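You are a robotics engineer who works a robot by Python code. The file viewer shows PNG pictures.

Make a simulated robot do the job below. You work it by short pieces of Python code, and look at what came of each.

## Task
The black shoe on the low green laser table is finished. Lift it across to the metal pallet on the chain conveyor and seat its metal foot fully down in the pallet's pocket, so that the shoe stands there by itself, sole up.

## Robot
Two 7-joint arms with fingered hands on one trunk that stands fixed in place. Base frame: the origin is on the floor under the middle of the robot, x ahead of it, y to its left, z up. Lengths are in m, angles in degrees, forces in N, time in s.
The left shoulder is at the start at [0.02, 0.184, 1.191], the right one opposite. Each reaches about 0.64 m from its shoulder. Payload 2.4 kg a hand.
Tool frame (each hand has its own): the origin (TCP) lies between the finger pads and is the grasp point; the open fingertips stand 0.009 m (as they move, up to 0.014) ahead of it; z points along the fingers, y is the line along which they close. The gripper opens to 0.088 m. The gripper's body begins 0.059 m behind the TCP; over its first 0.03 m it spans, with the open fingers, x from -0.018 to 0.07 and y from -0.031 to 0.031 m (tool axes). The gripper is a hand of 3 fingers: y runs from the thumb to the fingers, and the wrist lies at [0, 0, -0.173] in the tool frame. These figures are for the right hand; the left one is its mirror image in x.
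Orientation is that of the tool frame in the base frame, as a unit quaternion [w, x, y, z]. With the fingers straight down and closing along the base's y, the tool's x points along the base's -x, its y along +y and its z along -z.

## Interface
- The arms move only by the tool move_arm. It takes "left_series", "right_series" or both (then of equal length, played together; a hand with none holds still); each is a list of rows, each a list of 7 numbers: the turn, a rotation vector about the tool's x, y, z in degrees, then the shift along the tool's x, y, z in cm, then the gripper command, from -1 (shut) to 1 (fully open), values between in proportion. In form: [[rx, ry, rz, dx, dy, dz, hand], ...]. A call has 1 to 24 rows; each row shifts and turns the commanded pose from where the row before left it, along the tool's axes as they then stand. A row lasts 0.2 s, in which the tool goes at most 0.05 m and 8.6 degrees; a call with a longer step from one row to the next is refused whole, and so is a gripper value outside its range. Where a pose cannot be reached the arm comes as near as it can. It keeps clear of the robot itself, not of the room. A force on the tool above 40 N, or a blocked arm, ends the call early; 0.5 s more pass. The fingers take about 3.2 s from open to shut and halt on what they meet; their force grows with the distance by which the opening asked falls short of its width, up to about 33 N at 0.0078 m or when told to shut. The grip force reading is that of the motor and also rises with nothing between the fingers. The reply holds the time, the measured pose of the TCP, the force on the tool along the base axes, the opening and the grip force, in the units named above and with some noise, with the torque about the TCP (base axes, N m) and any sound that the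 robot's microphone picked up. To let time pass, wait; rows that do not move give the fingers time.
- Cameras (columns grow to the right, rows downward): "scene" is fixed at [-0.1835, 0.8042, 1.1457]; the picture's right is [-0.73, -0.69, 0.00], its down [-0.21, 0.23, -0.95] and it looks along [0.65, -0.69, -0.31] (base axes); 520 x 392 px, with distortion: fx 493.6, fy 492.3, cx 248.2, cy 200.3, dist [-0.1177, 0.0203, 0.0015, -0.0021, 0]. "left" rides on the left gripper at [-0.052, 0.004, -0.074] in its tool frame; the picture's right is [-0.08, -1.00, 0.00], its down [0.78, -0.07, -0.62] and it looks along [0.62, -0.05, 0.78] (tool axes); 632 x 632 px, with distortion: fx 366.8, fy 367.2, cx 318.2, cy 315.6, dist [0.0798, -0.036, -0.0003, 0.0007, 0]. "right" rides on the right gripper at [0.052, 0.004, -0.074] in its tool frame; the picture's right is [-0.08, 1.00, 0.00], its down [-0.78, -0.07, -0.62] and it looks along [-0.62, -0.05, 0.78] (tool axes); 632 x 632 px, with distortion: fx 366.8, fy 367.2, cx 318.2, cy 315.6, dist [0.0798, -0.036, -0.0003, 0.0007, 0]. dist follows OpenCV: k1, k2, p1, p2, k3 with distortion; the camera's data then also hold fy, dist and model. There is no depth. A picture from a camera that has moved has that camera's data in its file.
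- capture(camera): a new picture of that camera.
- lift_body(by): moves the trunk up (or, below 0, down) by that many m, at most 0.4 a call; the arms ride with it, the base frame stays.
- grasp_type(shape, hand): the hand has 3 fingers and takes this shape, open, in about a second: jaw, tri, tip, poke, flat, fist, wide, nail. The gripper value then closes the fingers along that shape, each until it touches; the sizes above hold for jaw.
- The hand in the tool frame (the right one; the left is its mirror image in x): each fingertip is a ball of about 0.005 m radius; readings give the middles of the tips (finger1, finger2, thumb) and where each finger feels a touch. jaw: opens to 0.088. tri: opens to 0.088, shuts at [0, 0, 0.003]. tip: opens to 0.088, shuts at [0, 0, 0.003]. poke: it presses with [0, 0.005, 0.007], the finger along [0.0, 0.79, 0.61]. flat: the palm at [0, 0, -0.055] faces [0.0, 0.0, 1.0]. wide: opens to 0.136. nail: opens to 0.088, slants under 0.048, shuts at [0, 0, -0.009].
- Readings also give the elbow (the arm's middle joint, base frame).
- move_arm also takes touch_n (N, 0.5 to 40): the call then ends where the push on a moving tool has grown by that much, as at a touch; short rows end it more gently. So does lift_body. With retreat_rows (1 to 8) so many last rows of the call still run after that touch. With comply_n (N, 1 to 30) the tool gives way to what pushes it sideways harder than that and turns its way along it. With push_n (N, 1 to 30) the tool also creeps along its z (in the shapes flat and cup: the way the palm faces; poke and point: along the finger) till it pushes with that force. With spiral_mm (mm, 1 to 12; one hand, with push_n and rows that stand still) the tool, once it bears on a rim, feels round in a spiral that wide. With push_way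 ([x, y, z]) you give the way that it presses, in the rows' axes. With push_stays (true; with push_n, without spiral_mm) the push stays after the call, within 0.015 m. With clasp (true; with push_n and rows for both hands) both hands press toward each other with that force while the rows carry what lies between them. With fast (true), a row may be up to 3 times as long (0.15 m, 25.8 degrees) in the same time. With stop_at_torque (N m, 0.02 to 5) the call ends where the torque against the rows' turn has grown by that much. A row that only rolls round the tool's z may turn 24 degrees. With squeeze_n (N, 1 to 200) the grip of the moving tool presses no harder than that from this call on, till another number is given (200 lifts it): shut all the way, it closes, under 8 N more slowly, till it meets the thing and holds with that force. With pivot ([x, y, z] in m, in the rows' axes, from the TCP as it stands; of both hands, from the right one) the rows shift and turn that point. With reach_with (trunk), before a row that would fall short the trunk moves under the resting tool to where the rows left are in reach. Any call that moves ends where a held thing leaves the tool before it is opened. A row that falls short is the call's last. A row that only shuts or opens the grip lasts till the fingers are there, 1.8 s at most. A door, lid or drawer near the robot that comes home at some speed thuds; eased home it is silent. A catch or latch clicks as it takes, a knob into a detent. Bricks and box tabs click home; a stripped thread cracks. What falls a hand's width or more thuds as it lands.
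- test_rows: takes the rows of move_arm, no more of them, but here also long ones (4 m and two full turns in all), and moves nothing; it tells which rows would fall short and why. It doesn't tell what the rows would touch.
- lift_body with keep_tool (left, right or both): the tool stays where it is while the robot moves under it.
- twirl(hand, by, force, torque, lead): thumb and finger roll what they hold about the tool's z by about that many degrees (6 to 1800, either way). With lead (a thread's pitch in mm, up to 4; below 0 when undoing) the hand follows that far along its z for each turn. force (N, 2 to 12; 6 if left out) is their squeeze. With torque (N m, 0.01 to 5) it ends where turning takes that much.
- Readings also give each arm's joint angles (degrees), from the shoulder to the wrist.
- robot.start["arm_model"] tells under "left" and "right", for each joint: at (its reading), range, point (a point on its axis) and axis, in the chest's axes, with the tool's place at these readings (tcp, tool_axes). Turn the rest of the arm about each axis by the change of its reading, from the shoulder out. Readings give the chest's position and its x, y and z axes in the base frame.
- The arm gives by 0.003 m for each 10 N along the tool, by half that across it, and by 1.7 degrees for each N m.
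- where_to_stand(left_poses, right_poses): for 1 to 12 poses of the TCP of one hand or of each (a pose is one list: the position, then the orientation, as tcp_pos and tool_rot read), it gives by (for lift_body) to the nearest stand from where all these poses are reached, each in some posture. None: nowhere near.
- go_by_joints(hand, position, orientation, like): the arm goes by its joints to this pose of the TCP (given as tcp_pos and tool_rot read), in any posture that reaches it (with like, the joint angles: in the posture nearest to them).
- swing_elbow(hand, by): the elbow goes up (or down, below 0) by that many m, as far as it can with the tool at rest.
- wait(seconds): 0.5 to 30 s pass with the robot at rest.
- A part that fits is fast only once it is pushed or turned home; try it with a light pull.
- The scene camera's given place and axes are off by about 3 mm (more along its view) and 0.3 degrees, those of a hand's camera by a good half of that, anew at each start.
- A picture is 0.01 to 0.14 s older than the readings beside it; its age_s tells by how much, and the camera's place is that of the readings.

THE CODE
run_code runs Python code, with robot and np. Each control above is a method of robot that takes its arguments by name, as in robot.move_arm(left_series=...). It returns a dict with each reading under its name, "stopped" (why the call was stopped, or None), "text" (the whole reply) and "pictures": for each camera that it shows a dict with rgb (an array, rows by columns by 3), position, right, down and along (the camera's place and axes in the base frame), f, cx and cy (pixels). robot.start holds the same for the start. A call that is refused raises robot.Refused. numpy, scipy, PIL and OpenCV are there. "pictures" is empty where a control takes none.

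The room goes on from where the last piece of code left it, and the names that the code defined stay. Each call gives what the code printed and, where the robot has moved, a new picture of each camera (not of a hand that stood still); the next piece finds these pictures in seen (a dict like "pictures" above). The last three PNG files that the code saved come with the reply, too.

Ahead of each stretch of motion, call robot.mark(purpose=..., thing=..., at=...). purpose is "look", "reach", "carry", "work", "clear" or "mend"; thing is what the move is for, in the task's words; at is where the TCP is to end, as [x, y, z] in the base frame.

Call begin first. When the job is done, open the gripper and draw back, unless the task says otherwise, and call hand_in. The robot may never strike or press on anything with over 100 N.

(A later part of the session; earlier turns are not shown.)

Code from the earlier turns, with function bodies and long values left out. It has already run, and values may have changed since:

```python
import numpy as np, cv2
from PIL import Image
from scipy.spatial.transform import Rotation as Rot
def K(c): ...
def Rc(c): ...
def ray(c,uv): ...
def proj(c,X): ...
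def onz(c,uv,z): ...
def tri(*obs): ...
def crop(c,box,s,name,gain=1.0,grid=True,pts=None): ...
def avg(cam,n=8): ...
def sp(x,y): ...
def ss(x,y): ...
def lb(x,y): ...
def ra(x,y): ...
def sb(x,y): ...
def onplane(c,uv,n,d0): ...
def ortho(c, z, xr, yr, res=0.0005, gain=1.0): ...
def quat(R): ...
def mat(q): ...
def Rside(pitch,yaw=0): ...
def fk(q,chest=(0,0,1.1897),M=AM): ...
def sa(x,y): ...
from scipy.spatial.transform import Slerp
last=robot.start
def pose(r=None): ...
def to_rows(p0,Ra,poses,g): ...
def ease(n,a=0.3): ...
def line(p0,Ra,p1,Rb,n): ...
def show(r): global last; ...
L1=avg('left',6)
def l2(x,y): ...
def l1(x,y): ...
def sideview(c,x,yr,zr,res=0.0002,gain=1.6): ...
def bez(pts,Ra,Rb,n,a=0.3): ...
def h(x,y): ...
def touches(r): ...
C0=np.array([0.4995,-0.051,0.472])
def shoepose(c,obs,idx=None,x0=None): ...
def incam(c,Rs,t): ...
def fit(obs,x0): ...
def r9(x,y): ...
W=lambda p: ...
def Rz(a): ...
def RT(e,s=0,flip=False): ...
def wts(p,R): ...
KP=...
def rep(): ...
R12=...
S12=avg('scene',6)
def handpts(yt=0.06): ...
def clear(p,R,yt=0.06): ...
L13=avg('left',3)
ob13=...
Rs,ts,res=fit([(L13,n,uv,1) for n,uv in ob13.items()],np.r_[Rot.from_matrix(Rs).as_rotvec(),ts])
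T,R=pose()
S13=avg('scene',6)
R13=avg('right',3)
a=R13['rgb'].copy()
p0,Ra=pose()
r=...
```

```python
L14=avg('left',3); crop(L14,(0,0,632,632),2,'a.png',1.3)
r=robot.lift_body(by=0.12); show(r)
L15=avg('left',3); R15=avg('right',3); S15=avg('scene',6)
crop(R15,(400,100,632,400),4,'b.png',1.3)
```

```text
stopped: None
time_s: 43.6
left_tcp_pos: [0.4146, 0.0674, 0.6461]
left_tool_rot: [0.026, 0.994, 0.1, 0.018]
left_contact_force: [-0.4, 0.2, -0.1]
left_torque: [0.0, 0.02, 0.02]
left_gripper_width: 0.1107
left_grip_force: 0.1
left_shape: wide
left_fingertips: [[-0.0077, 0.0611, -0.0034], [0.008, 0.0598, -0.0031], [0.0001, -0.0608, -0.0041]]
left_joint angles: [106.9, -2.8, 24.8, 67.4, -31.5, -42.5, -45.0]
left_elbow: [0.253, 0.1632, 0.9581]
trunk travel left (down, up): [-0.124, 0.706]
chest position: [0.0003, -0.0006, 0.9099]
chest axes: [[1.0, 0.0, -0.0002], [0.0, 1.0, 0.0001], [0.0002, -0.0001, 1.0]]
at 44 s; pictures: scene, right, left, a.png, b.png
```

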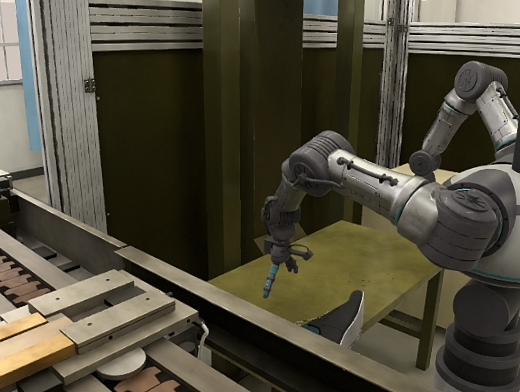

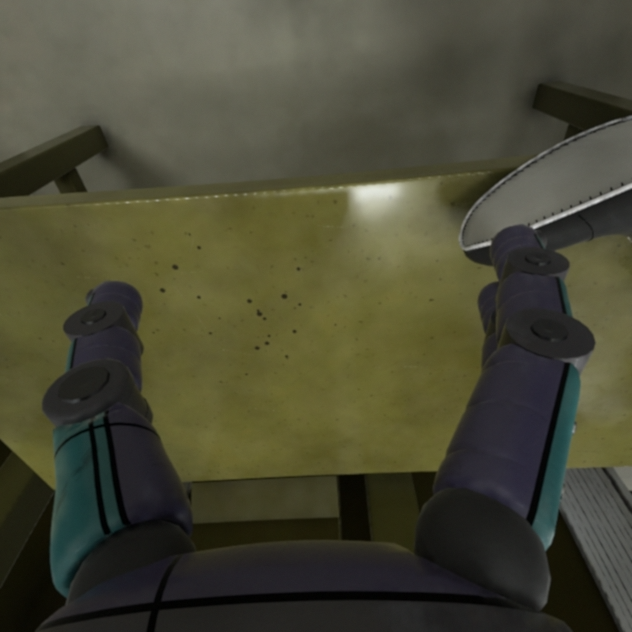

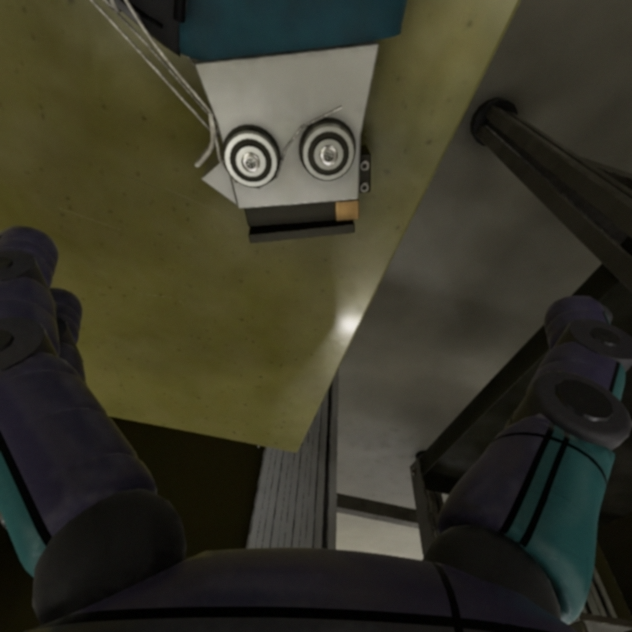

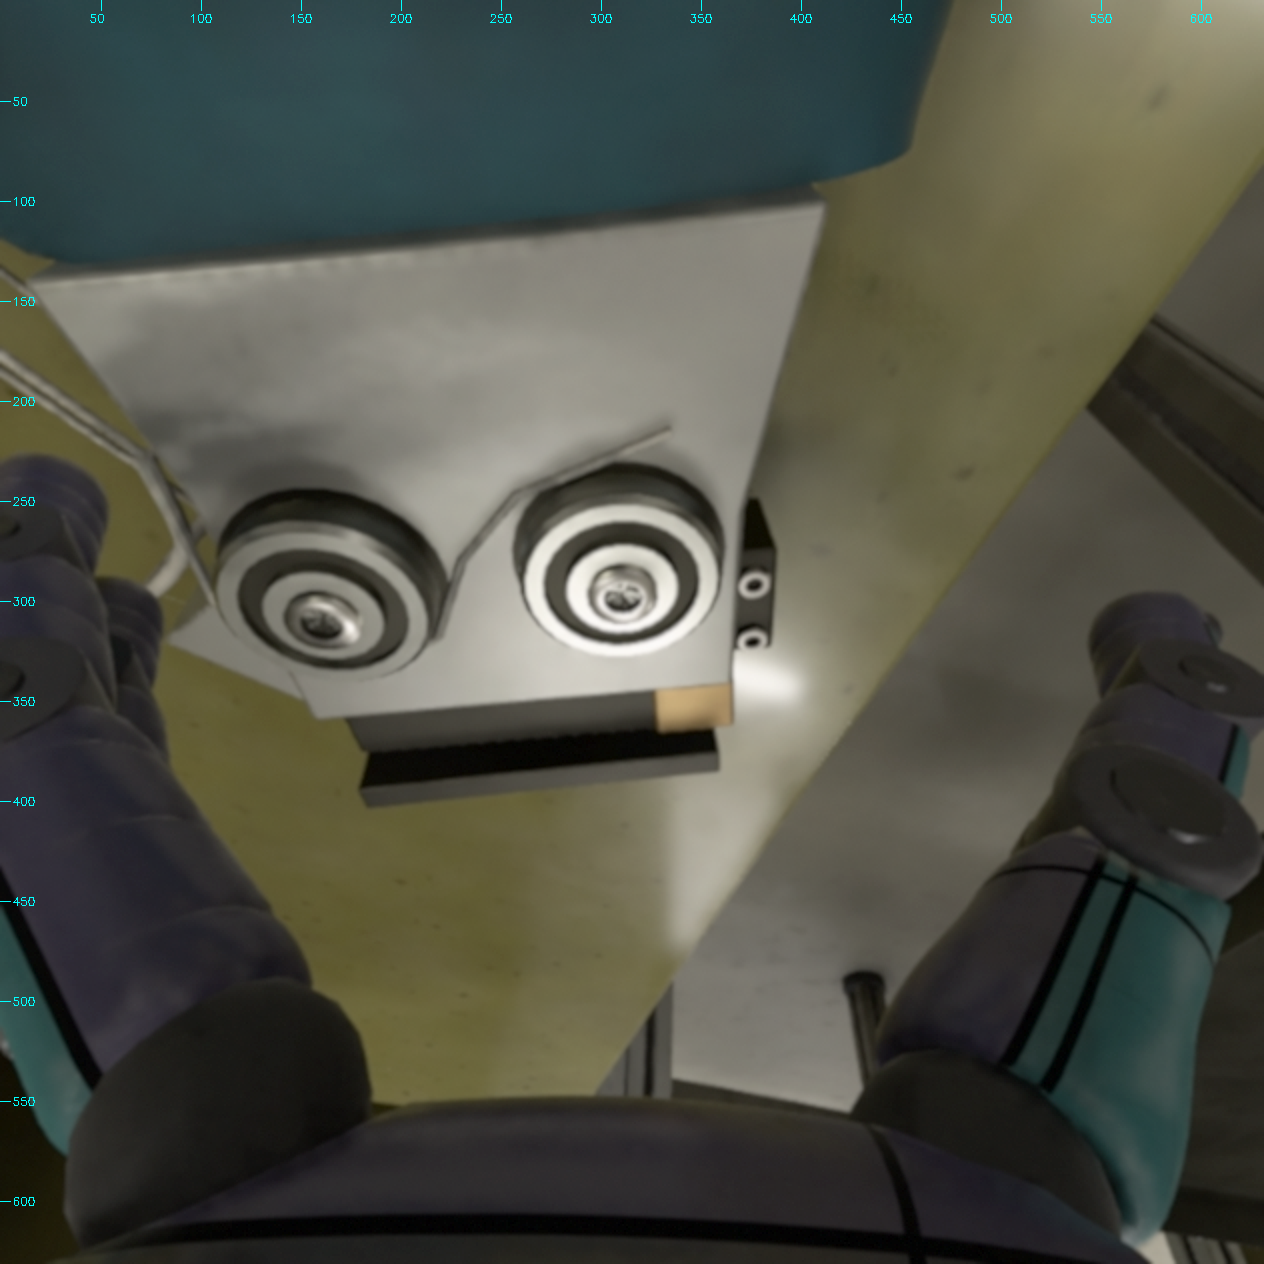

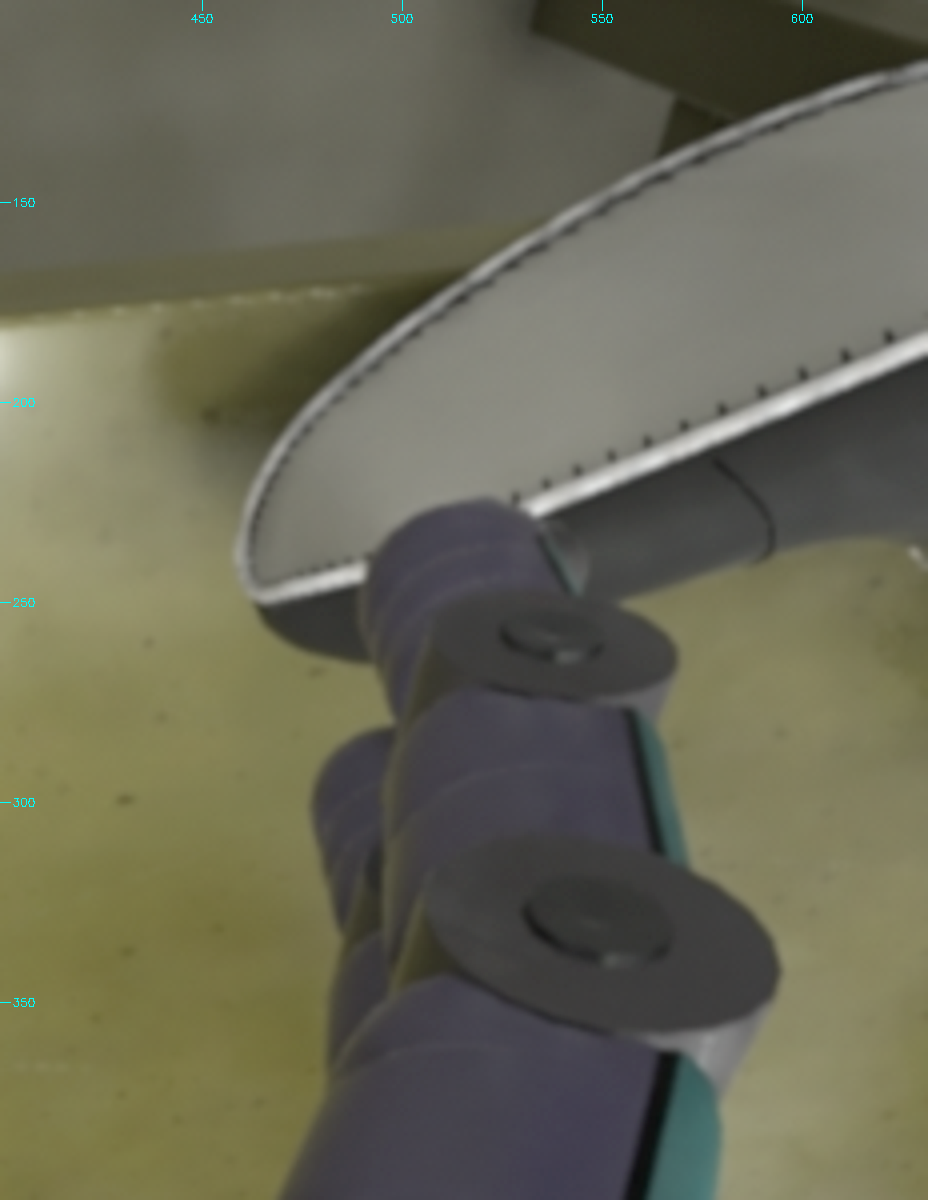

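```python
ob14={'bolt toe':h(321,622),'bolt heel':h(622,597),'foot toe':h(367,807),'foot heel':h(718,769),'top heel':h(825,203),'top toe':h(28,282),'lace end':h(669,430)}
ob15={'bolt toe':(251,161),'bolt heel':(329.5,154),'foot toe':(249.5,243),'foot heel':(353.5,232),'top heel':(378,43.5),'top toe':(195,63),'lace end':(341,107)}
Rs,ts,res=fit([(L14,n,uv,1) for n,uv in ob14.items()]+[(L15,n,uv,.7) for n,uv in ob15.items()],np.r_[Rot.from_matrix(Rs).as_rotvec(),ts]); print(Rs,ts,res.round(1)); rep()
RTg=Rs@RT(54,7); PT=W(KP['T'])-0.003*RTg[:,2]; print(PT,RTg)
Rpre=Rs@RT(42,9); pre=W((0.494,-0.056,0.69))
print('pre',pre,'wrist',pre-0.173*Rpre[:,2],PT-0.173*RTg[:,2])
p0,Ra=pose();n=17
pp=bez([p0,[0.34,0.04,0.64],[0.255,0.0,0.64],pre],Ra,Ra,n,0.22)
sl=Slerp([0,1+1e-9],Rot.from_matrix([Ra,Rpre])); ss_=np.r_[ease(n-2,0.2),1,1]
pp=[(p,sl(s).as_matrix()) for (p,_),s in zip(pp,ss_)]
for p,R in pp: print(p,round(clear(p,R,.055),3),p-0.173*R[:,2])
rows=to_rows(p0,Ra,pp,0.5)
print(np.linalg.norm(np.array(rows)[:,:3],axis=1).max())
print(robot.test_rows(left_series=rows+to_rows(pre,Rpre,line(pre,Rpre,PT,RTg,6),.5))['text'])
```

```text
[[ 0.0086  0.3572 -0.934 ]
 [-0.1255 -0.9263 -0.3554]
 [-0.9921  0.1203  0.0369]] [0.4712 0.0618 0.494 ] [ 1.7  1.1  1.9  0.3  1.5 -0.4  1.4 -0.2 -1.1 -0.3 -0.7 -3.4  0.8  0.1
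 -2.   2.6 -2.   3.  -0.9  0.7 -0.5  0.7 -2.2  1.8 -1.8  0.2 -1.5  1.3]
theta -159.16943856245285
footfar1 [0.4831 0.0289 0.4801]
footfar2 [0.4599 0.0891 0.4723]
com [0.3767 0.0068 0.501 ]
T [ 0.3167 -0.0182  0.5036]
heelside [0.3031 0.0138 0.4659]
ball [ 0.3263 -0.1171  0.4695]
toe [ 0.3604 -0.2133  0.5425]
[ 0.3138 -0.0173  0.5038] [[ 0.26    0.1092  0.9594]
 [ 0.9582  0.0933 -0.2703]
 [-0.119   0.9896 -0.0803]]
pre [ 0.2657 -0.0104  0.5069] wrist [0.1133 0.07   0.5227] [0.1479 0.0294 0.5177]
[0.4122 0.0665 0.6459] 0.109 [0.4031 0.0777 0.8183]
[0.405  0.0638 0.6453] 0.111 [0.3897 0.0835 0.8165]
[0.393  0.0592 0.6444] 0.108 [0.3669 0.0925 0.8122]
[0.3764 0.0526 0.6429] 0.097 [0.3367 0.1008 0.8042]
[0.3587 0.0453 0.6406] 0.086 [0.305  0.1067 0.7931]
[0.3414 0.0378 0.6371] 0.075 [0.2735 0.1104 0.7787]
[0.3245 0.0301 0.6319] 0.062 [0.2427 0.1119 0.7605]
[0.3086 0.0224 0.6244] 0.048 [0.2132 0.1109 0.7383]
[0.2944 0.0149 0.6139] 0.032 [0.1859 0.1077 0.7116]
[0.2827 0.0081 0.6003] 0.013 [0.1622 0.1027 0.6808]
[0.2741 0.0024 0.5842] 0.01 [0.1426 0.096  0.6465]
[ 0.2686 -0.0022  0.5664] 0.014 [0.1276 0.088  0.6101]
[ 0.2656 -0.0057  0.5477] 0.016 [0.1179 0.0797 0.5758]
[ 0.2648 -0.0082  0.5299] 0.016 [0.1135 0.0736 0.5488]
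[ 0.2651 -0.0095  0.5171] 0.017 [0.1127 0.0709 0.5329]
[ 0.2655 -0.0102  0.5095] 0.017 [0.1131 0.0702 0.5252]
[ 0.2657 -0.0104  0.5069] 0.015 [0.1133 0.07   0.5227]
7.985440422768937
every row is in reach
left fingertips at the last pose, as now bent (base frame): [[0.315, -0.018, 0.566], [0.319, -0.003, 0.563], [0.303, -0.022, 0.444]]
at 44 s; pictures: scene
```

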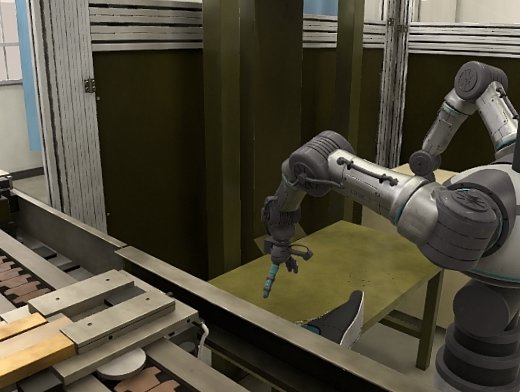

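```python
pp=bez([p0,[0.34,0.04,0.65],[0.245,0.002,0.65],pre],Ra,Ra,n,0.22)
pp=[(p,sl(s).as_matrix()) for (p,_),s in zip(pp,ss_)]
print(min(clear(p,R,.055) for p,R in pp))
rows=to_rows(p0,Ra,pp,0.45)
t=robot.test_rows(left_series=rows+to_rows(pre,Rpre,line(pre,Rpre,PT,RTg,6),.5))['text'];print(t)
if t.startswith('every'):
    robot.mark(purpose='reach',thing='black shoe',at=[float(x) for x in pre])
    r=robot.move_arm(left_series=rows); show(r)
    L16=avg('left',4); crop(L16,(0,0,632,632),2,'a.png',1.3)
```

```text
0.015418364990851646
every row is in reach
left fingertips at the last pose, as now bent (base frame): [[0.315, -0.019, 0.566], [0.319, -0.003, 0.563], [0.303, -0.022, 0.444]]
stopped: None
time_s: 47.7
left_tcp_pos: [0.2647, -0.0118, 0.5073]
left_tool_rot: [0.596, 0.61, 0.415, 0.318]
left_contact_force: [-0.4, 0.5, 0.2]
left_torque: [-0.01, 0.0, 0.01]
left_gripper_width: 0.0963
left_grip_force: 0.1
left_shape: wide
left_fingertips: [[-0.0081, 0.0541, 0.0005], [0.008, 0.054, 0.0011], [0.0002, -0.056, -0.0002]]
left_joint angles: [44.6, -8.9, 16.3, 65.2, -30.0, 95.3, -20.5]
left_elbow: [0.1695, 0.1396, 0.7246]
left joints allow a turn about the tool's z of: [100.0, -210.0]
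trunk travel left (down, up): [-0.124, 0.706]
chest position: [-0.0, -0.0008, 0.9113]
chest axes: [[1.0, 0.0, -0.0002], [0.0, 1.0, 0.0001], [0.0002, -0.0001, 1.0]]
at 48 s; pictures: scene, left, a.png
```

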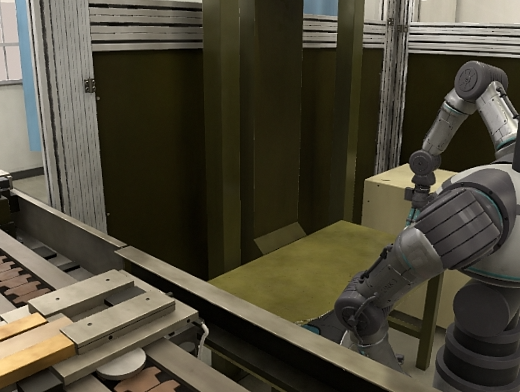

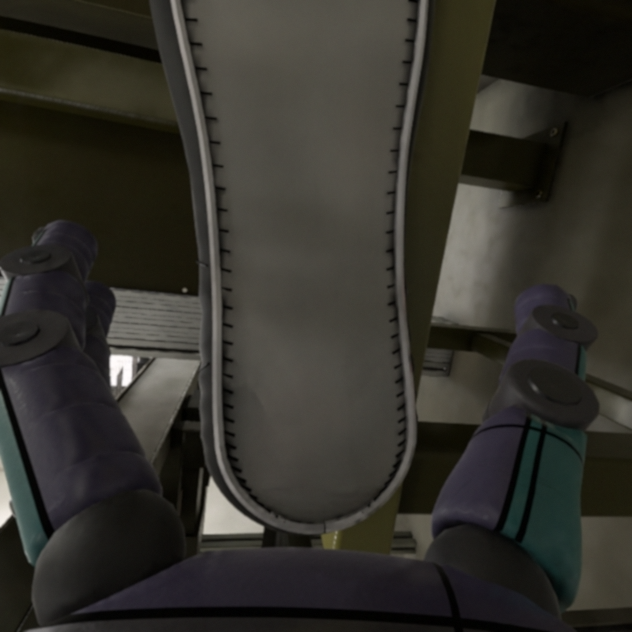

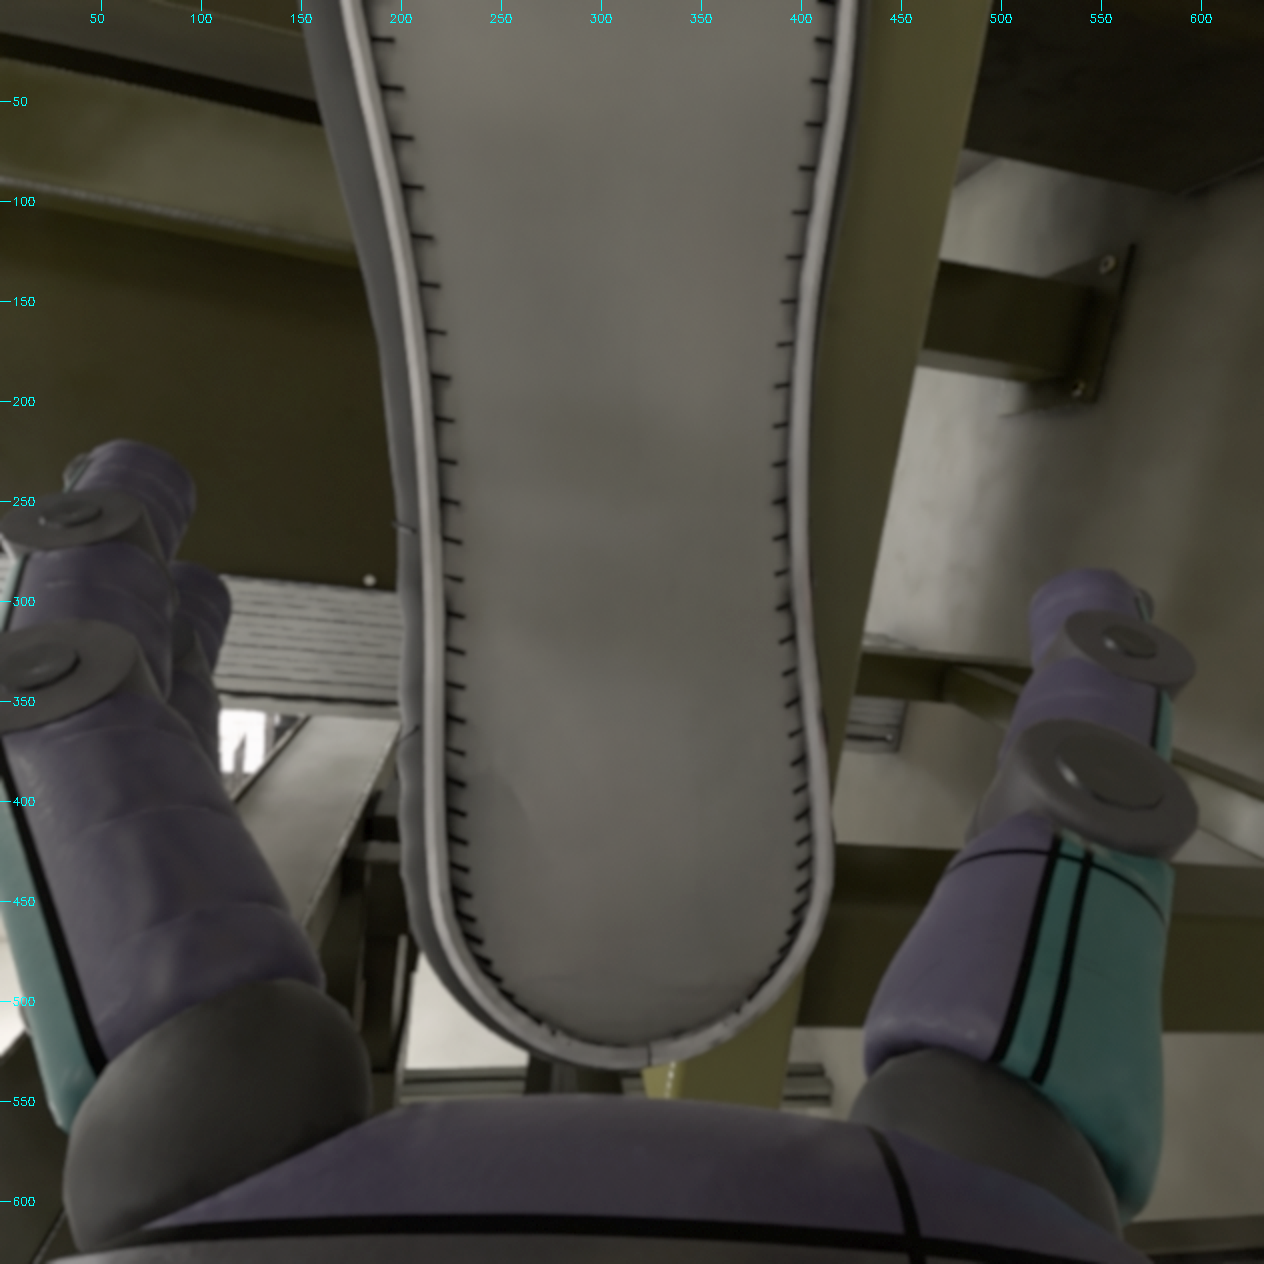

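```python
L16s=incam(L16,Rs,ts); print(L16s['position'])
rows_=[]
for z in [0.660,0.666,0.672]:
    a=ortho(L1,z,(0.45,0.55),(-0.14,0.06),0.00025);b=ortho(L16s,z,(0.45,0.55),(-0.14,0.06),0.00025,1.6)
    m=a.copy(); m[...,0]=b[...,0]; rows_.append(m)
Image.fromarray(np.vstack(rows_)).save('a.png')
print('seam1',tri((L1,l1(912,535)),(L16s,h(418,532))),'seam2',tri((L1,l1(1062,540)),(L16s,h(421,727))),'heel',tri((L1,l1(1297,385)),(L16s,h(650,1066))))
print([onplane(L16,h(*p),[0,0,1],0.472) for p in [(672,1075),(868,10)]],[onplane(L16,h(*p),[1,0,0],0.331) for p in [(672,1075),(868,10),(990,10),(865,630)]])
```

```text
[ 0.4787 -0.075   0.779 ]
seam1 (array([ 0.4662, -0.0394,  0.6665]), [0.001287513719872617, 0.0012875137198726772]) seam2 (array([ 0.4661, -0.0688,  0.6683]), [0.001307285040612145, 0.0013072850406121333]) heel (array([ 0.4949, -0.1148,  0.6764]), [0.00026484999529151587, 0.0002648499952916535])
[array([0.3248, 0.1103, 0.472 ]), array([ 0.3122, -0.1051,  0.472 ])] [array([0.331 , 0.1158, 0.4699]), array([ 0.331 , -0.1165,  0.4649]), array([ 0.331 , -0.1216,  0.4406]), array([0.331 , 0.0007, 0.4404])]
at 48 s; pictures: a.png
```

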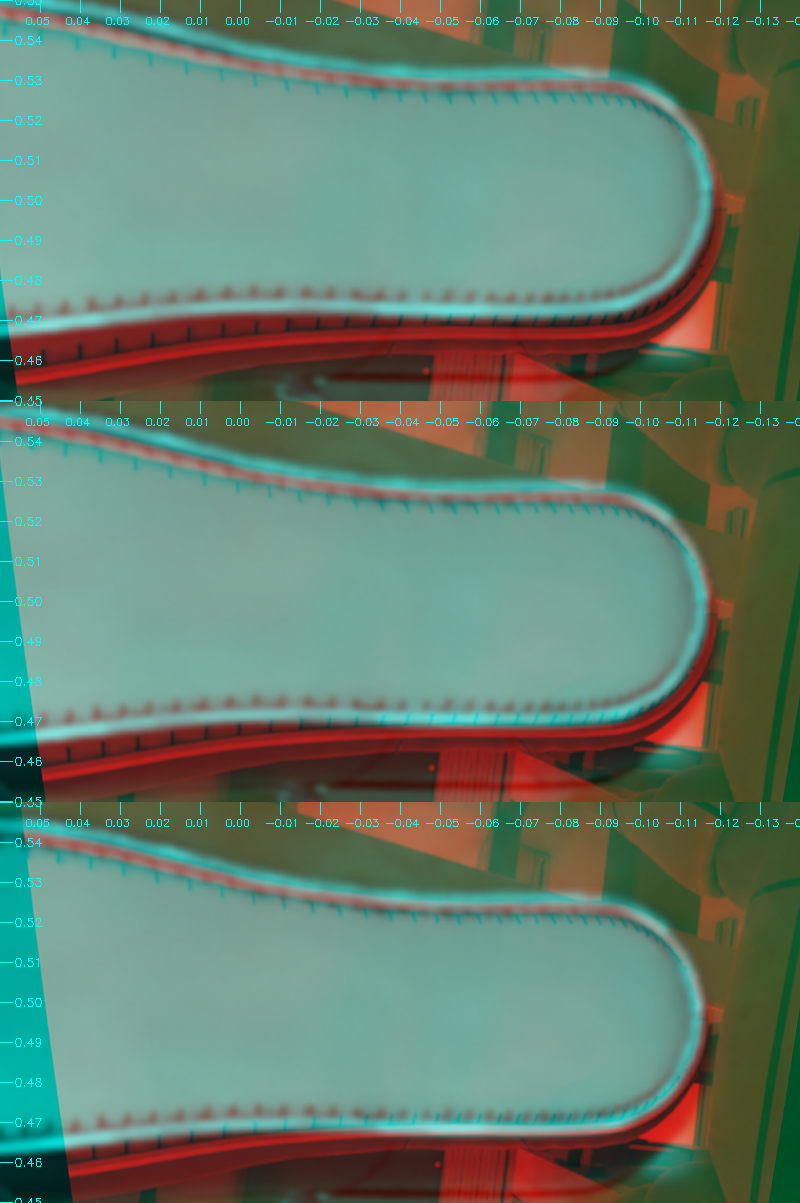

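```python
p0,Ra=pose()
RTg=Rs@RT(54,6); PT=W((0.4955,-0.031,0.647))-0.003*RTg[:,2]; print(PT)
rows=to_rows(p0,Ra,line(p0,Ra,PT,RTg,7),0.45)
t=robot.test_rows(left_series=rows)['text'];print(t)
if t.startswith('every'):
    robot.mark(purpose='reach',thing='black shoe',at=[float(x) for x in PT])
    r=robot.move_arm(left_series=rows,touch_n=3); show(r); touches(r)
    L17=avg('left',4); crop(L17,(0,0,632,632),2,'a.png',1.3)
```

```text
[ 0.3119 -0.0177  0.507 ]
every row is in reach
left fingertips at the last pose, as now bent (base frame): [[0.315, -0.019, 0.561], [0.32, -0.004, 0.56], [0.307, -0.022, 0.452]]
stopped: None
time_s: 50.1
left_tcp_pos: [0.3119, -0.0166, 0.5051]
left_tool_rot: [0.568, 0.556, 0.473, 0.38]
left_contact_force: [0.0, -0.4, -0.9]
left_torque: [0.01, 0.02, -0.03]
left_gripper_width: 0.0963
left_grip_force: 0.0
left_shape: wide
left_fingertips: [[-0.0081, 0.0541, 0.0005], [0.008, 0.054, 0.0011], [0.0002, -0.056, -0.0002]]
left_joint angles: [40.8, -12.3, 23.0, 48.8, -22.2, 88.0, -20.1]
left_elbow: [0.1528, 0.122, 0.7196]
left joints allow a turn about the tool's z of: [110.0, -200.0]
trunk travel left (down, up): [-0.124, 0.706]
chest position: [-0.0, -0.0008, 0.9113]
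chest axes: [[1.0, 0.0, -0.0002], [0.0, 1.0, 0.0001], [0.0002, -0.0001, 1.0]]
touch []
tips [array([ 0.3153, -0.0195,  0.5596]), array([ 0.3202, -0.0042,  0.5576]), array([ 0.3065, -0.0216,  0.4496])]
at 50 s; pictures: scene, left, a.png
```

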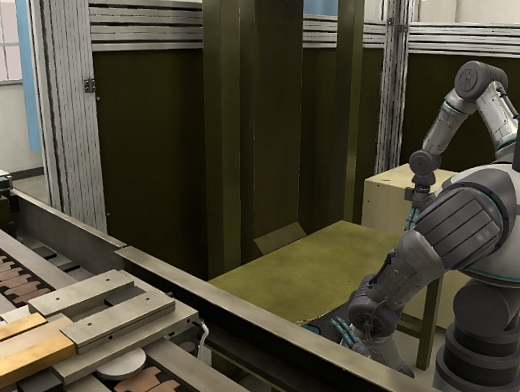

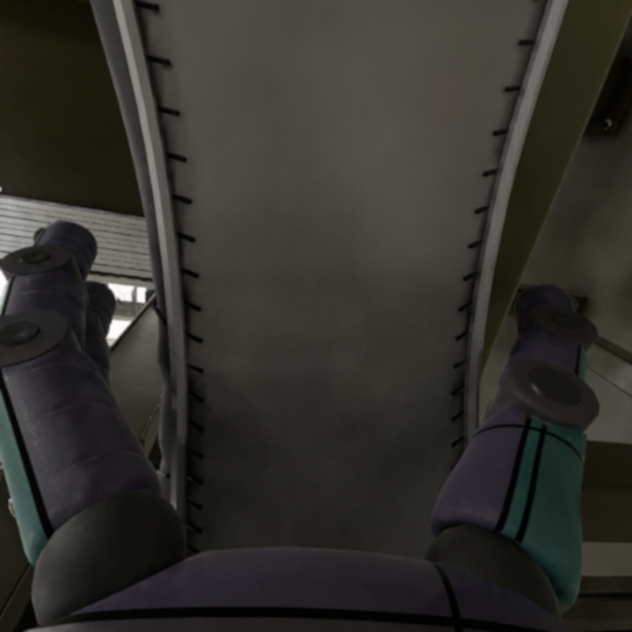

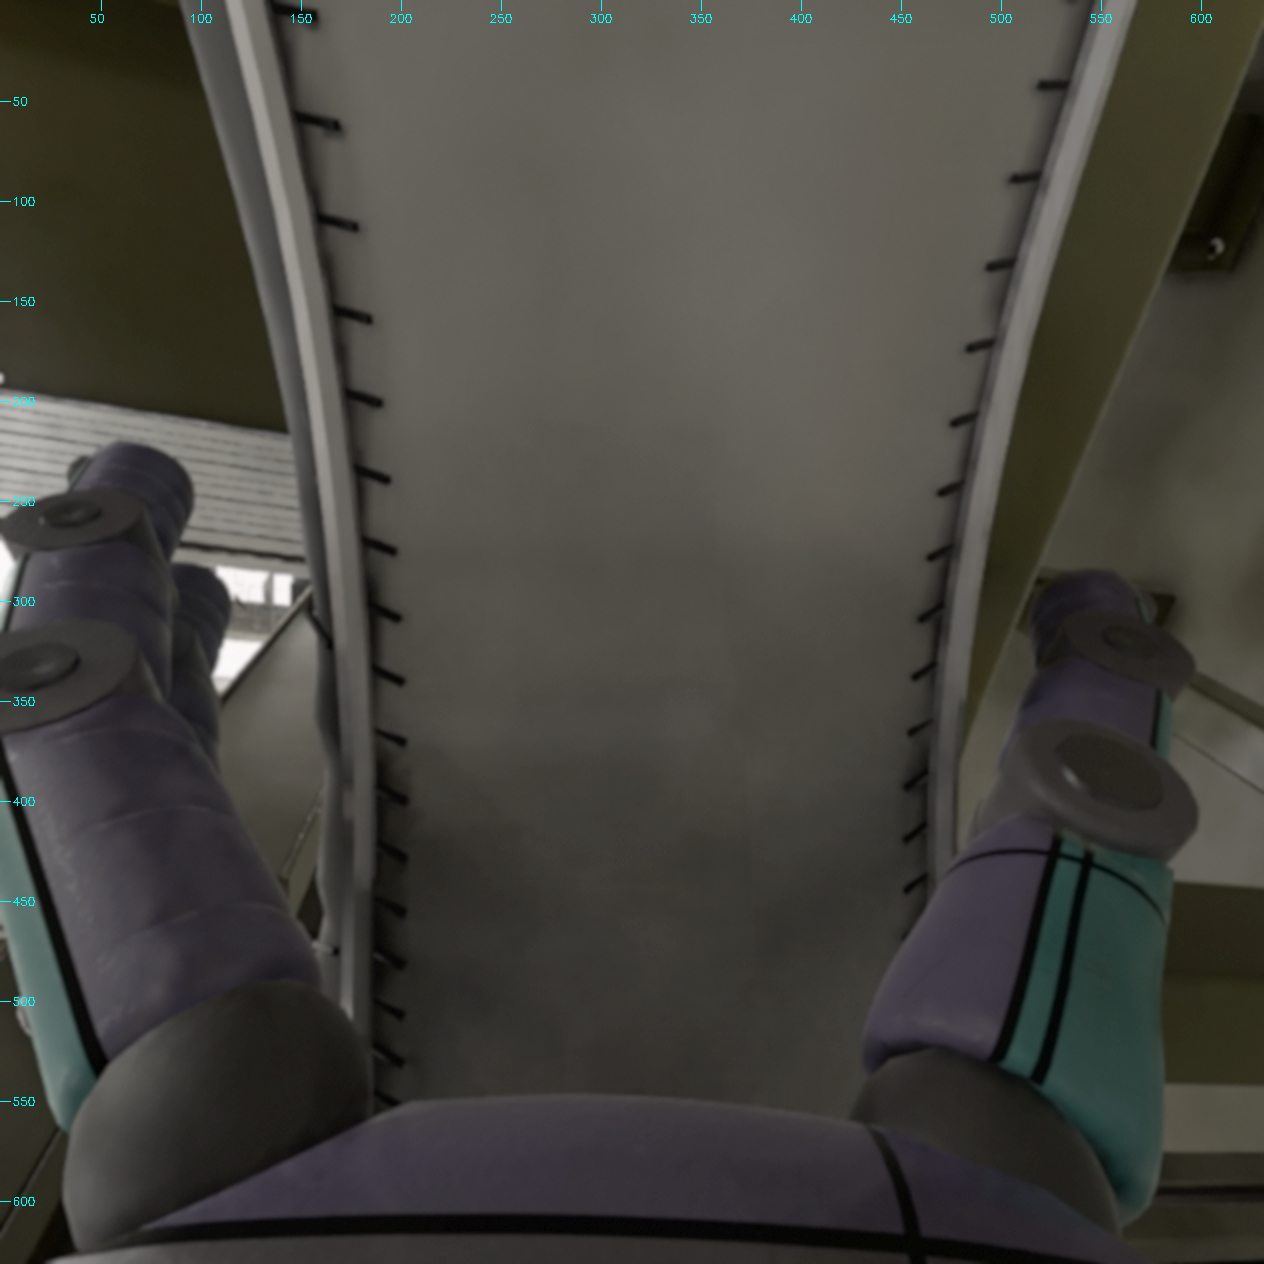

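```python
l16=[(396,40),(403,89),(413,138),(423,188),(433,238),(440,286),(446,332),(451,378),(454,421),(457,463),(459,502),(461,541),(463,580),(464,616),(465,652),(465,687),(465,720),(465,752),(466,783)]
l17=[(318,18),(340,127),(357,227),(371,319),(382,402),(389,480),(396,552),(400,619),(403,682),(406,742),(407,801),(407,858),(406,912),(404,964),(403,1014),(403,1062)]
r16=[(815,39),(811,80),(805,124),(800,168),(793,213),(786,257),(781,301),(777,345),(775,386),(773,426),(773,464),(773,502),(774,539),(775,574),(777,608),(780,642),(784,676),(787,706)]
r17=[(1038,86),(1011,179),(987,267),(966,348),(950,423),(937,493),(927,557),(919,619),(912,678),(908,734),(905,787),(904,839),(904,890)]
L17s=incam(L17,Rs,ts)
SL=[tri((L16s,h(*a)),(L17s,h(*b))) for a,b in zip(l16[3:],l17)]
print(np.array([np.r_[x,e[0]] for x,e in SL]))
for k in (3,4,5):
    SR=[tri((L16s,h(*a)),(L17s,h(*b))) for a,b in zip(r16[k:],r17)]
    print(k,np.array([np.r_[x,e[0]] for x,e in SR])[::3])
Rs_l,ts_l=Rs.copy(),ts.copy()
```

```text
[[ 0.4688  0.0051  0.6809  0.0001]
 [ 0.4698 -0.0011  0.6792  0.0002]
 [ 0.4704 -0.0071  0.6773  0.0002]
 [ 0.4709 -0.0133  0.6759  0.0002]
 [ 0.4712 -0.0191  0.6737  0.0003]
 [ 0.4714 -0.0253  0.6726  0.0002]
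 [ 0.4716 -0.0314  0.6714  0.0002]
 [ 0.4717 -0.0372  0.6709  0.0002]
 [ 0.4718 -0.043   0.67    0.0002]
 [ 0.4719 -0.0486  0.6689  0.0002]
 [ 0.4719 -0.0541  0.6689  0.0002]
 [ 0.4719 -0.0595  0.6687  0.0002]
 [ 0.4718 -0.0646  0.6684  0.0002]
 [ 0.4717 -0.0694  0.6685  0.0003]
 [ 0.4716 -0.074   0.6686  0.0003]
 [ 0.4717 -0.0783  0.6687  0.0003]]
3 [[ 0.5185  0.0003  0.6918  0.0024]
 [ 0.5149 -0.0171  0.6903  0.0019]
 [ 0.5151 -0.0316  0.6847  0.0013]
 [ 0.5159 -0.0465  0.6803  0.001 ]
 [ 0.5168 -0.061   0.6775  0.0007]]
4 [[ 0.5246  0.0065  0.6794  0.    ]
 [ 0.5222 -0.0127  0.6748  0.    ]
 [ 0.5211 -0.0312  0.6715  0.0001]
 [ 0.5207 -0.0487  0.6694  0.0001]
 [ 0.5211 -0.065   0.6681  0.0002]]
5 [[ 0.526   0.006   0.6751  0.003 ]
 [ 0.5298 -0.0089  0.6586  0.0023]
 [ 0.5284 -0.0309  0.6553  0.0015]
 [ 0.5264 -0.0514  0.6566  0.0008]
 [ 0.5255 -0.0691  0.6584  0.0004]]
at 50 s; pictures: none, as the robot has not moved
```

```python
SLm=np.array([x for x,e in SL]); SRm=np.array([tri((L16s,h(*a)),(L17s,h(*b)))[0] for a,b in zip(r16[4:],r17)])
p0,Ra=pose()
robot.mark(purpose='reach',thing='black shoe',at=[float(x) for x in p0+Ra@[0.0015,0.0015,0.003]])
r=robot.move_arm(left_series=[[0,0,0,0.15,0.15,0.3,0.35]]+[[0,0,0,0,0,0,-1]]*3); show(r); touches(r)
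def inshoe():
    T,R=pose()
    print('touch in shoe frame',[None if x is None else Rs.T@(T+R@np.array(x)-ts)+C0 for x in last.get('left_touch') or []])
    print('tips in shoe frame',[Rs.T@(T+R@np.array(x)-ts)+C0 for x in last['left_fingertips']])
inshoe()
L18=avg('left',4); crop(L18,(0,0,632,632),2,'a.png',1.5,pts=proj(L18,[W(p) for p in np.vstack([SLm,SRm])]))
```

```text
stopped: None
time_s: 52.5
left_tcp_pos: [0.316, -0.0164, 0.5079]
left_tool_rot: [0.57, 0.553, 0.476, 0.378]
left_contact_force: [-0.4, -1.1, 0.6]
left_mean force: [-1.19, -0.52, -0.07]
left_torque: [-0.16, 0.05, 0.08]
left_gripper_width: 0.0658
left_grip_force: 33.5
left_shape: wide
left_fingertips: [[-0.0085, 0.0361, 0.0026], [0.0077, 0.0348, 0.0031], [0.0005, -0.0417, 0.0053]]
left_touch: [[-0.0083, 0.0327, 0.0033], [0.007, 0.0319, 0.0029], [0.0001, -0.0365, -0.0109]]
left_joint angles: [41.4, -12.2, 23.2, 49.3, -22.1, 87.9, -19.9]
left_elbow: [0.1543, 0.1228, 0.7218]
left joints allow a turn about the tool's z of: [110.0, -200.0]
trunk travel left (down, up): [-0.124, 0.706]
chest position: [-0.0, -0.0008, 0.9113]
chest axes: [[1.0, 0.0, -0.0002], [0.0, 1.0, 0.0001], [0.0002, -0.0001, 1.0]]
touch [array([ 0.3201, -0.0219,  0.5411]), array([ 0.3237, -0.0072,  0.5384]), array([ 0.3021, -0.0171,  0.4725])]
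tips [array([ 0.3197, -0.0215,  0.5445]), array([ 0.3243, -0.0063,  0.5412]), array([ 0.3172, -0.0216,  0.4662])]
touch in shoe frame [array([ 0.462 , -0.0218,  0.6445]), array([ 0.4628, -0.0345,  0.6359]), array([ 0.5293, -0.0409,  0.6572])]
tips in shoe frame [array([ 0.4585, -0.0219,  0.6449]), array([ 0.46  , -0.0347,  0.6351]), array([ 0.5362, -0.0321,  0.6444])]
at 53 s; pictures: scene, left, a.png
```

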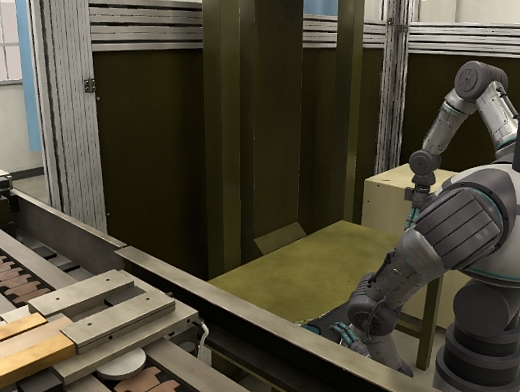

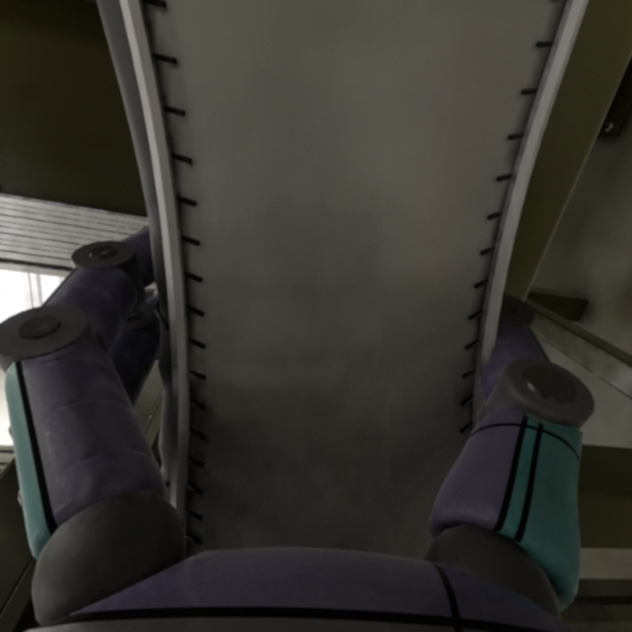

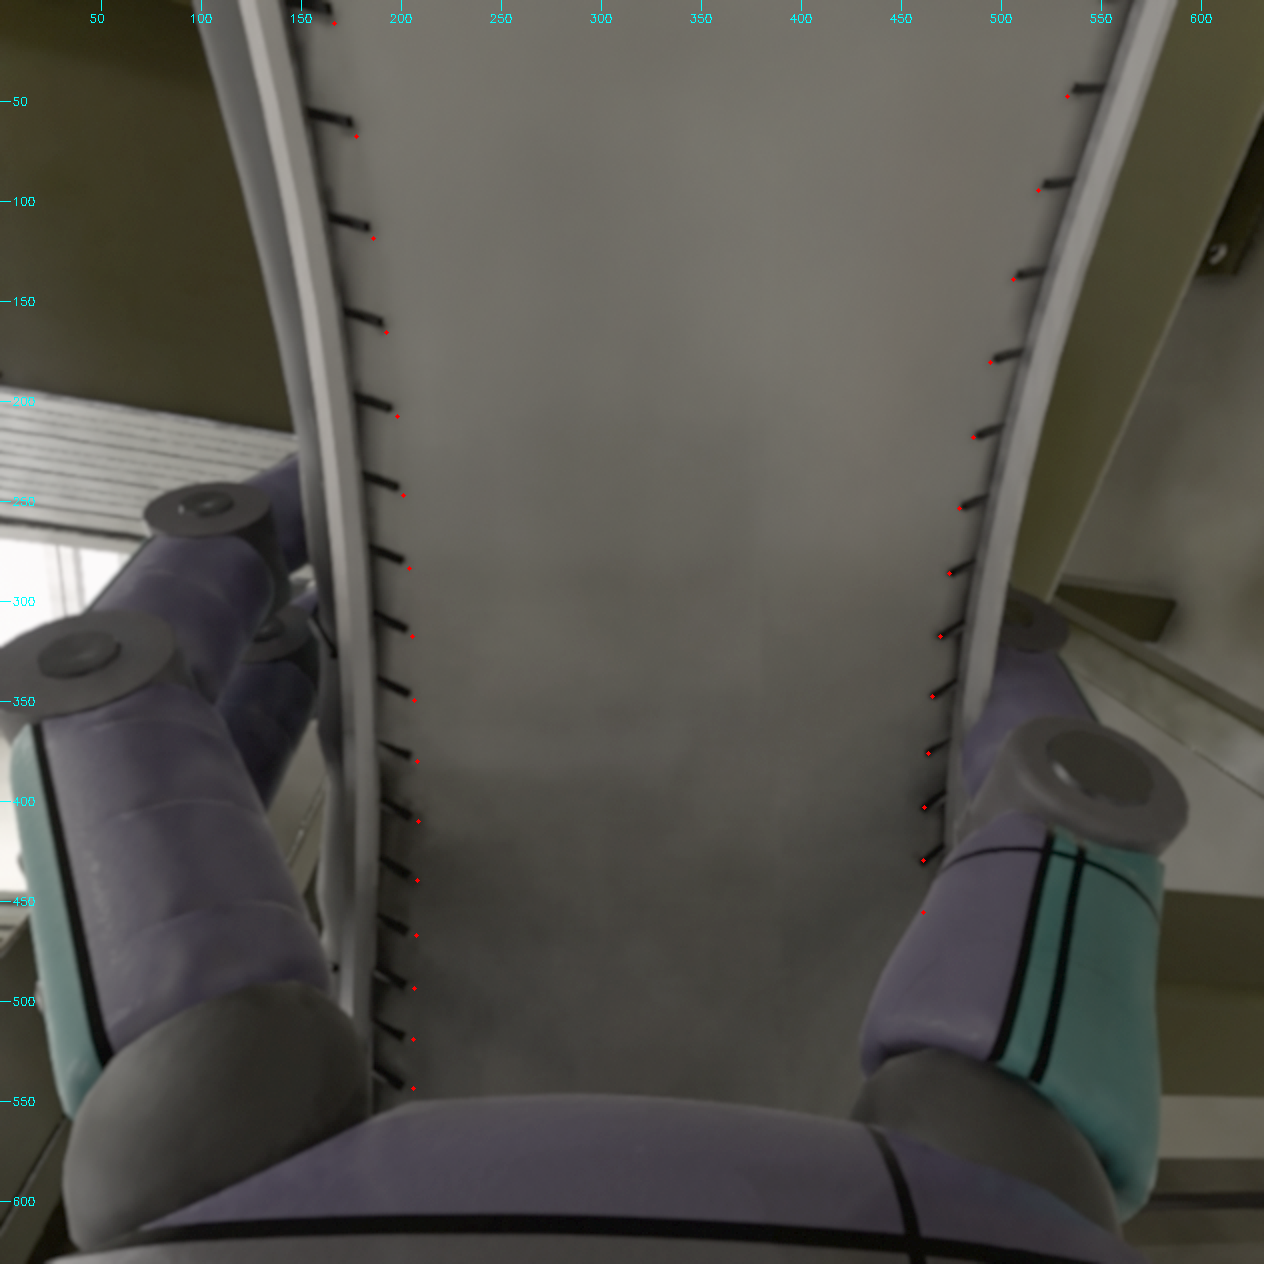

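```python
p0,Ra=pose()
Rrel=Rs.T@Ra; prel=Rs.T@(p0-ts)   # tool in the shoe frame (origin: middle of the foot's underside)
print(Rrel,prel)
corners=np.array([(a,b,0) for a in (-0.0195,0.018) for b in (-0.0325,0.0327)])
hinge=np.array([0.018,-0.0325,0]); Hw=Rs@hinge+ts; print(Hw)
Rup=Rz(-159)
slu=Slerp([0,1+1e-9],Rot.from_matrix([Rs,Rup]))
def raise_pose(s):
    u=np.clip((s-0.4)/0.6,0,1); u=u*u*(2-u)
    Rm=Rz(55*u)@slu(s).as_matrix()
    t=Hw+np.array([-0.045,-0.03,0])*u-Rm@hinge
    t[2]+=Hw[2]-(corners@Rm.T+t)[:,2].min()
    return t+Rm@prel,Rm@Rrel
A=[raise_pose(0.5*s) for s in ease(12)];B=[raise_pose(0.5+0.5*s) for s in ease(12)]
for p,R in (A+B)[1::2]: print(p,p-0.173*R[:,2],np.linalg.norm(p-0.173*R[:,2]-[0.02,0.184,0.911]).round(3))
rows=to_rows(p0,Ra,A+B,-1)
t=robot.test_rows(left_series=rows)['text'];print(t)
if t.startswith('every'):
    robot.mark(purpose='mend',thing='black shoe',at=[float(x) for x in B[-1][0]])
    r=robot.move_arm(left_series=rows[:12]); show(r); touches(r)
    L19=avg('left',3); a=L19['rgb'].copy();a[...,0]=L18['rgb'][...,0]; crop(a,(0,0,632,632),2,'a.png',1.4)
```

```text
[[ 0.0056 -0.9943  0.1063]
 [-0.8083  0.058   0.5859]
 [-0.5887 -0.0892 -0.8034]] [-0.0053  0.0186  0.1732]
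[0.4597 0.0896 0.4722]
[ 0.3176 -0.0154  0.5164] [0.1523 0.0322 0.5348] 0.427
[ 0.3248 -0.0115  0.5411] [0.1642 0.0389 0.5809] 0.388
[ 0.3381 -0.0056  0.5688] [0.1871 0.0494 0.6328] 0.351
[0.356  0.0017 0.5934] [0.2186 0.0623 0.6793] 0.329
[0.3748 0.0058 0.6109] [0.2502 0.0691 0.7128] 0.325
[0.3822 0.0055 0.6161] [0.2611 0.0678 0.7228] 0.327
[0.3901 0.0049 0.6209] [0.2721 0.0653 0.7321] 0.331
[0.4154 0.0039 0.6331] [0.3055 0.0566 0.756 ] 0.349
[0.4443 0.0121 0.643 ] [0.3425 0.0555 0.7759] 0.373
[0.4641 0.0343 0.6473] [0.3679 0.0733 0.7857] 0.386
[0.4699 0.0604 0.6466] [0.3759 0.1011 0.786 ] 0.386
[0.47   0.0698 0.6454] [0.3761 0.1122 0.7844] 0.385
every row is in reach
left fingertips at the last pose, as now bent (base frame): [[0.488, 0.102, 0.646], [0.475, 0.103, 0.636], [0.46, 0.03, 0.646]]
stopped: None
time_s: 55.3
left_tcp_pos: [0.3826, 0.0056, 0.6156]
left_tool_rot: [0.425, 0.582, 0.686, 0.1]
left_contact_force: [0.7, -1.5, -7.5]
left_torque: [0.2, -0.12, -0.22]
left_gripper_width: 0.0635
left_grip_force: 33.0
left_shape: wide
left_fingertips: [[-0.0071, 0.0329, 0.0043], [0.0081, 0.031, 0.0038], [0.0001, -0.0441, 0.0033]]
left_touch: [[-0.0078, 0.0311, 0.0035], [0.007, 0.0283, 0.0035], [0.0005, -0.0398, -0.0124]]
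left_joint angles: [91.0, 9.9, 39.2, 103.2, 2.5, 51.4, -16.4]
left_elbow: [0.2577, 0.2079, 0.8967]
left joints allow a turn about the tool's z of: [200.0, -300.0]
trunk travel left (down, up): [-0.124, 0.706]
chest position: [0.0005, -0.0009, 0.9113]
chest axes: [[1.0, 0.0, -0.0008], [0.0, 1.0, 0.0002], [0.0008, -0.0002, 1.0]]
touch [array([0.4069, 0.0069, 0.6367]), array([0.4055, 0.0191, 0.6281]), array([ 0.3455, -0.0016,  0.5979])]
tips [array([0.4088, 0.0077, 0.637 ]), array([0.4077, 0.0208, 0.6291]), array([ 0.3534, -0.0088,  0.5856])]
at 55 s; pictures: scene, left, a.png
```

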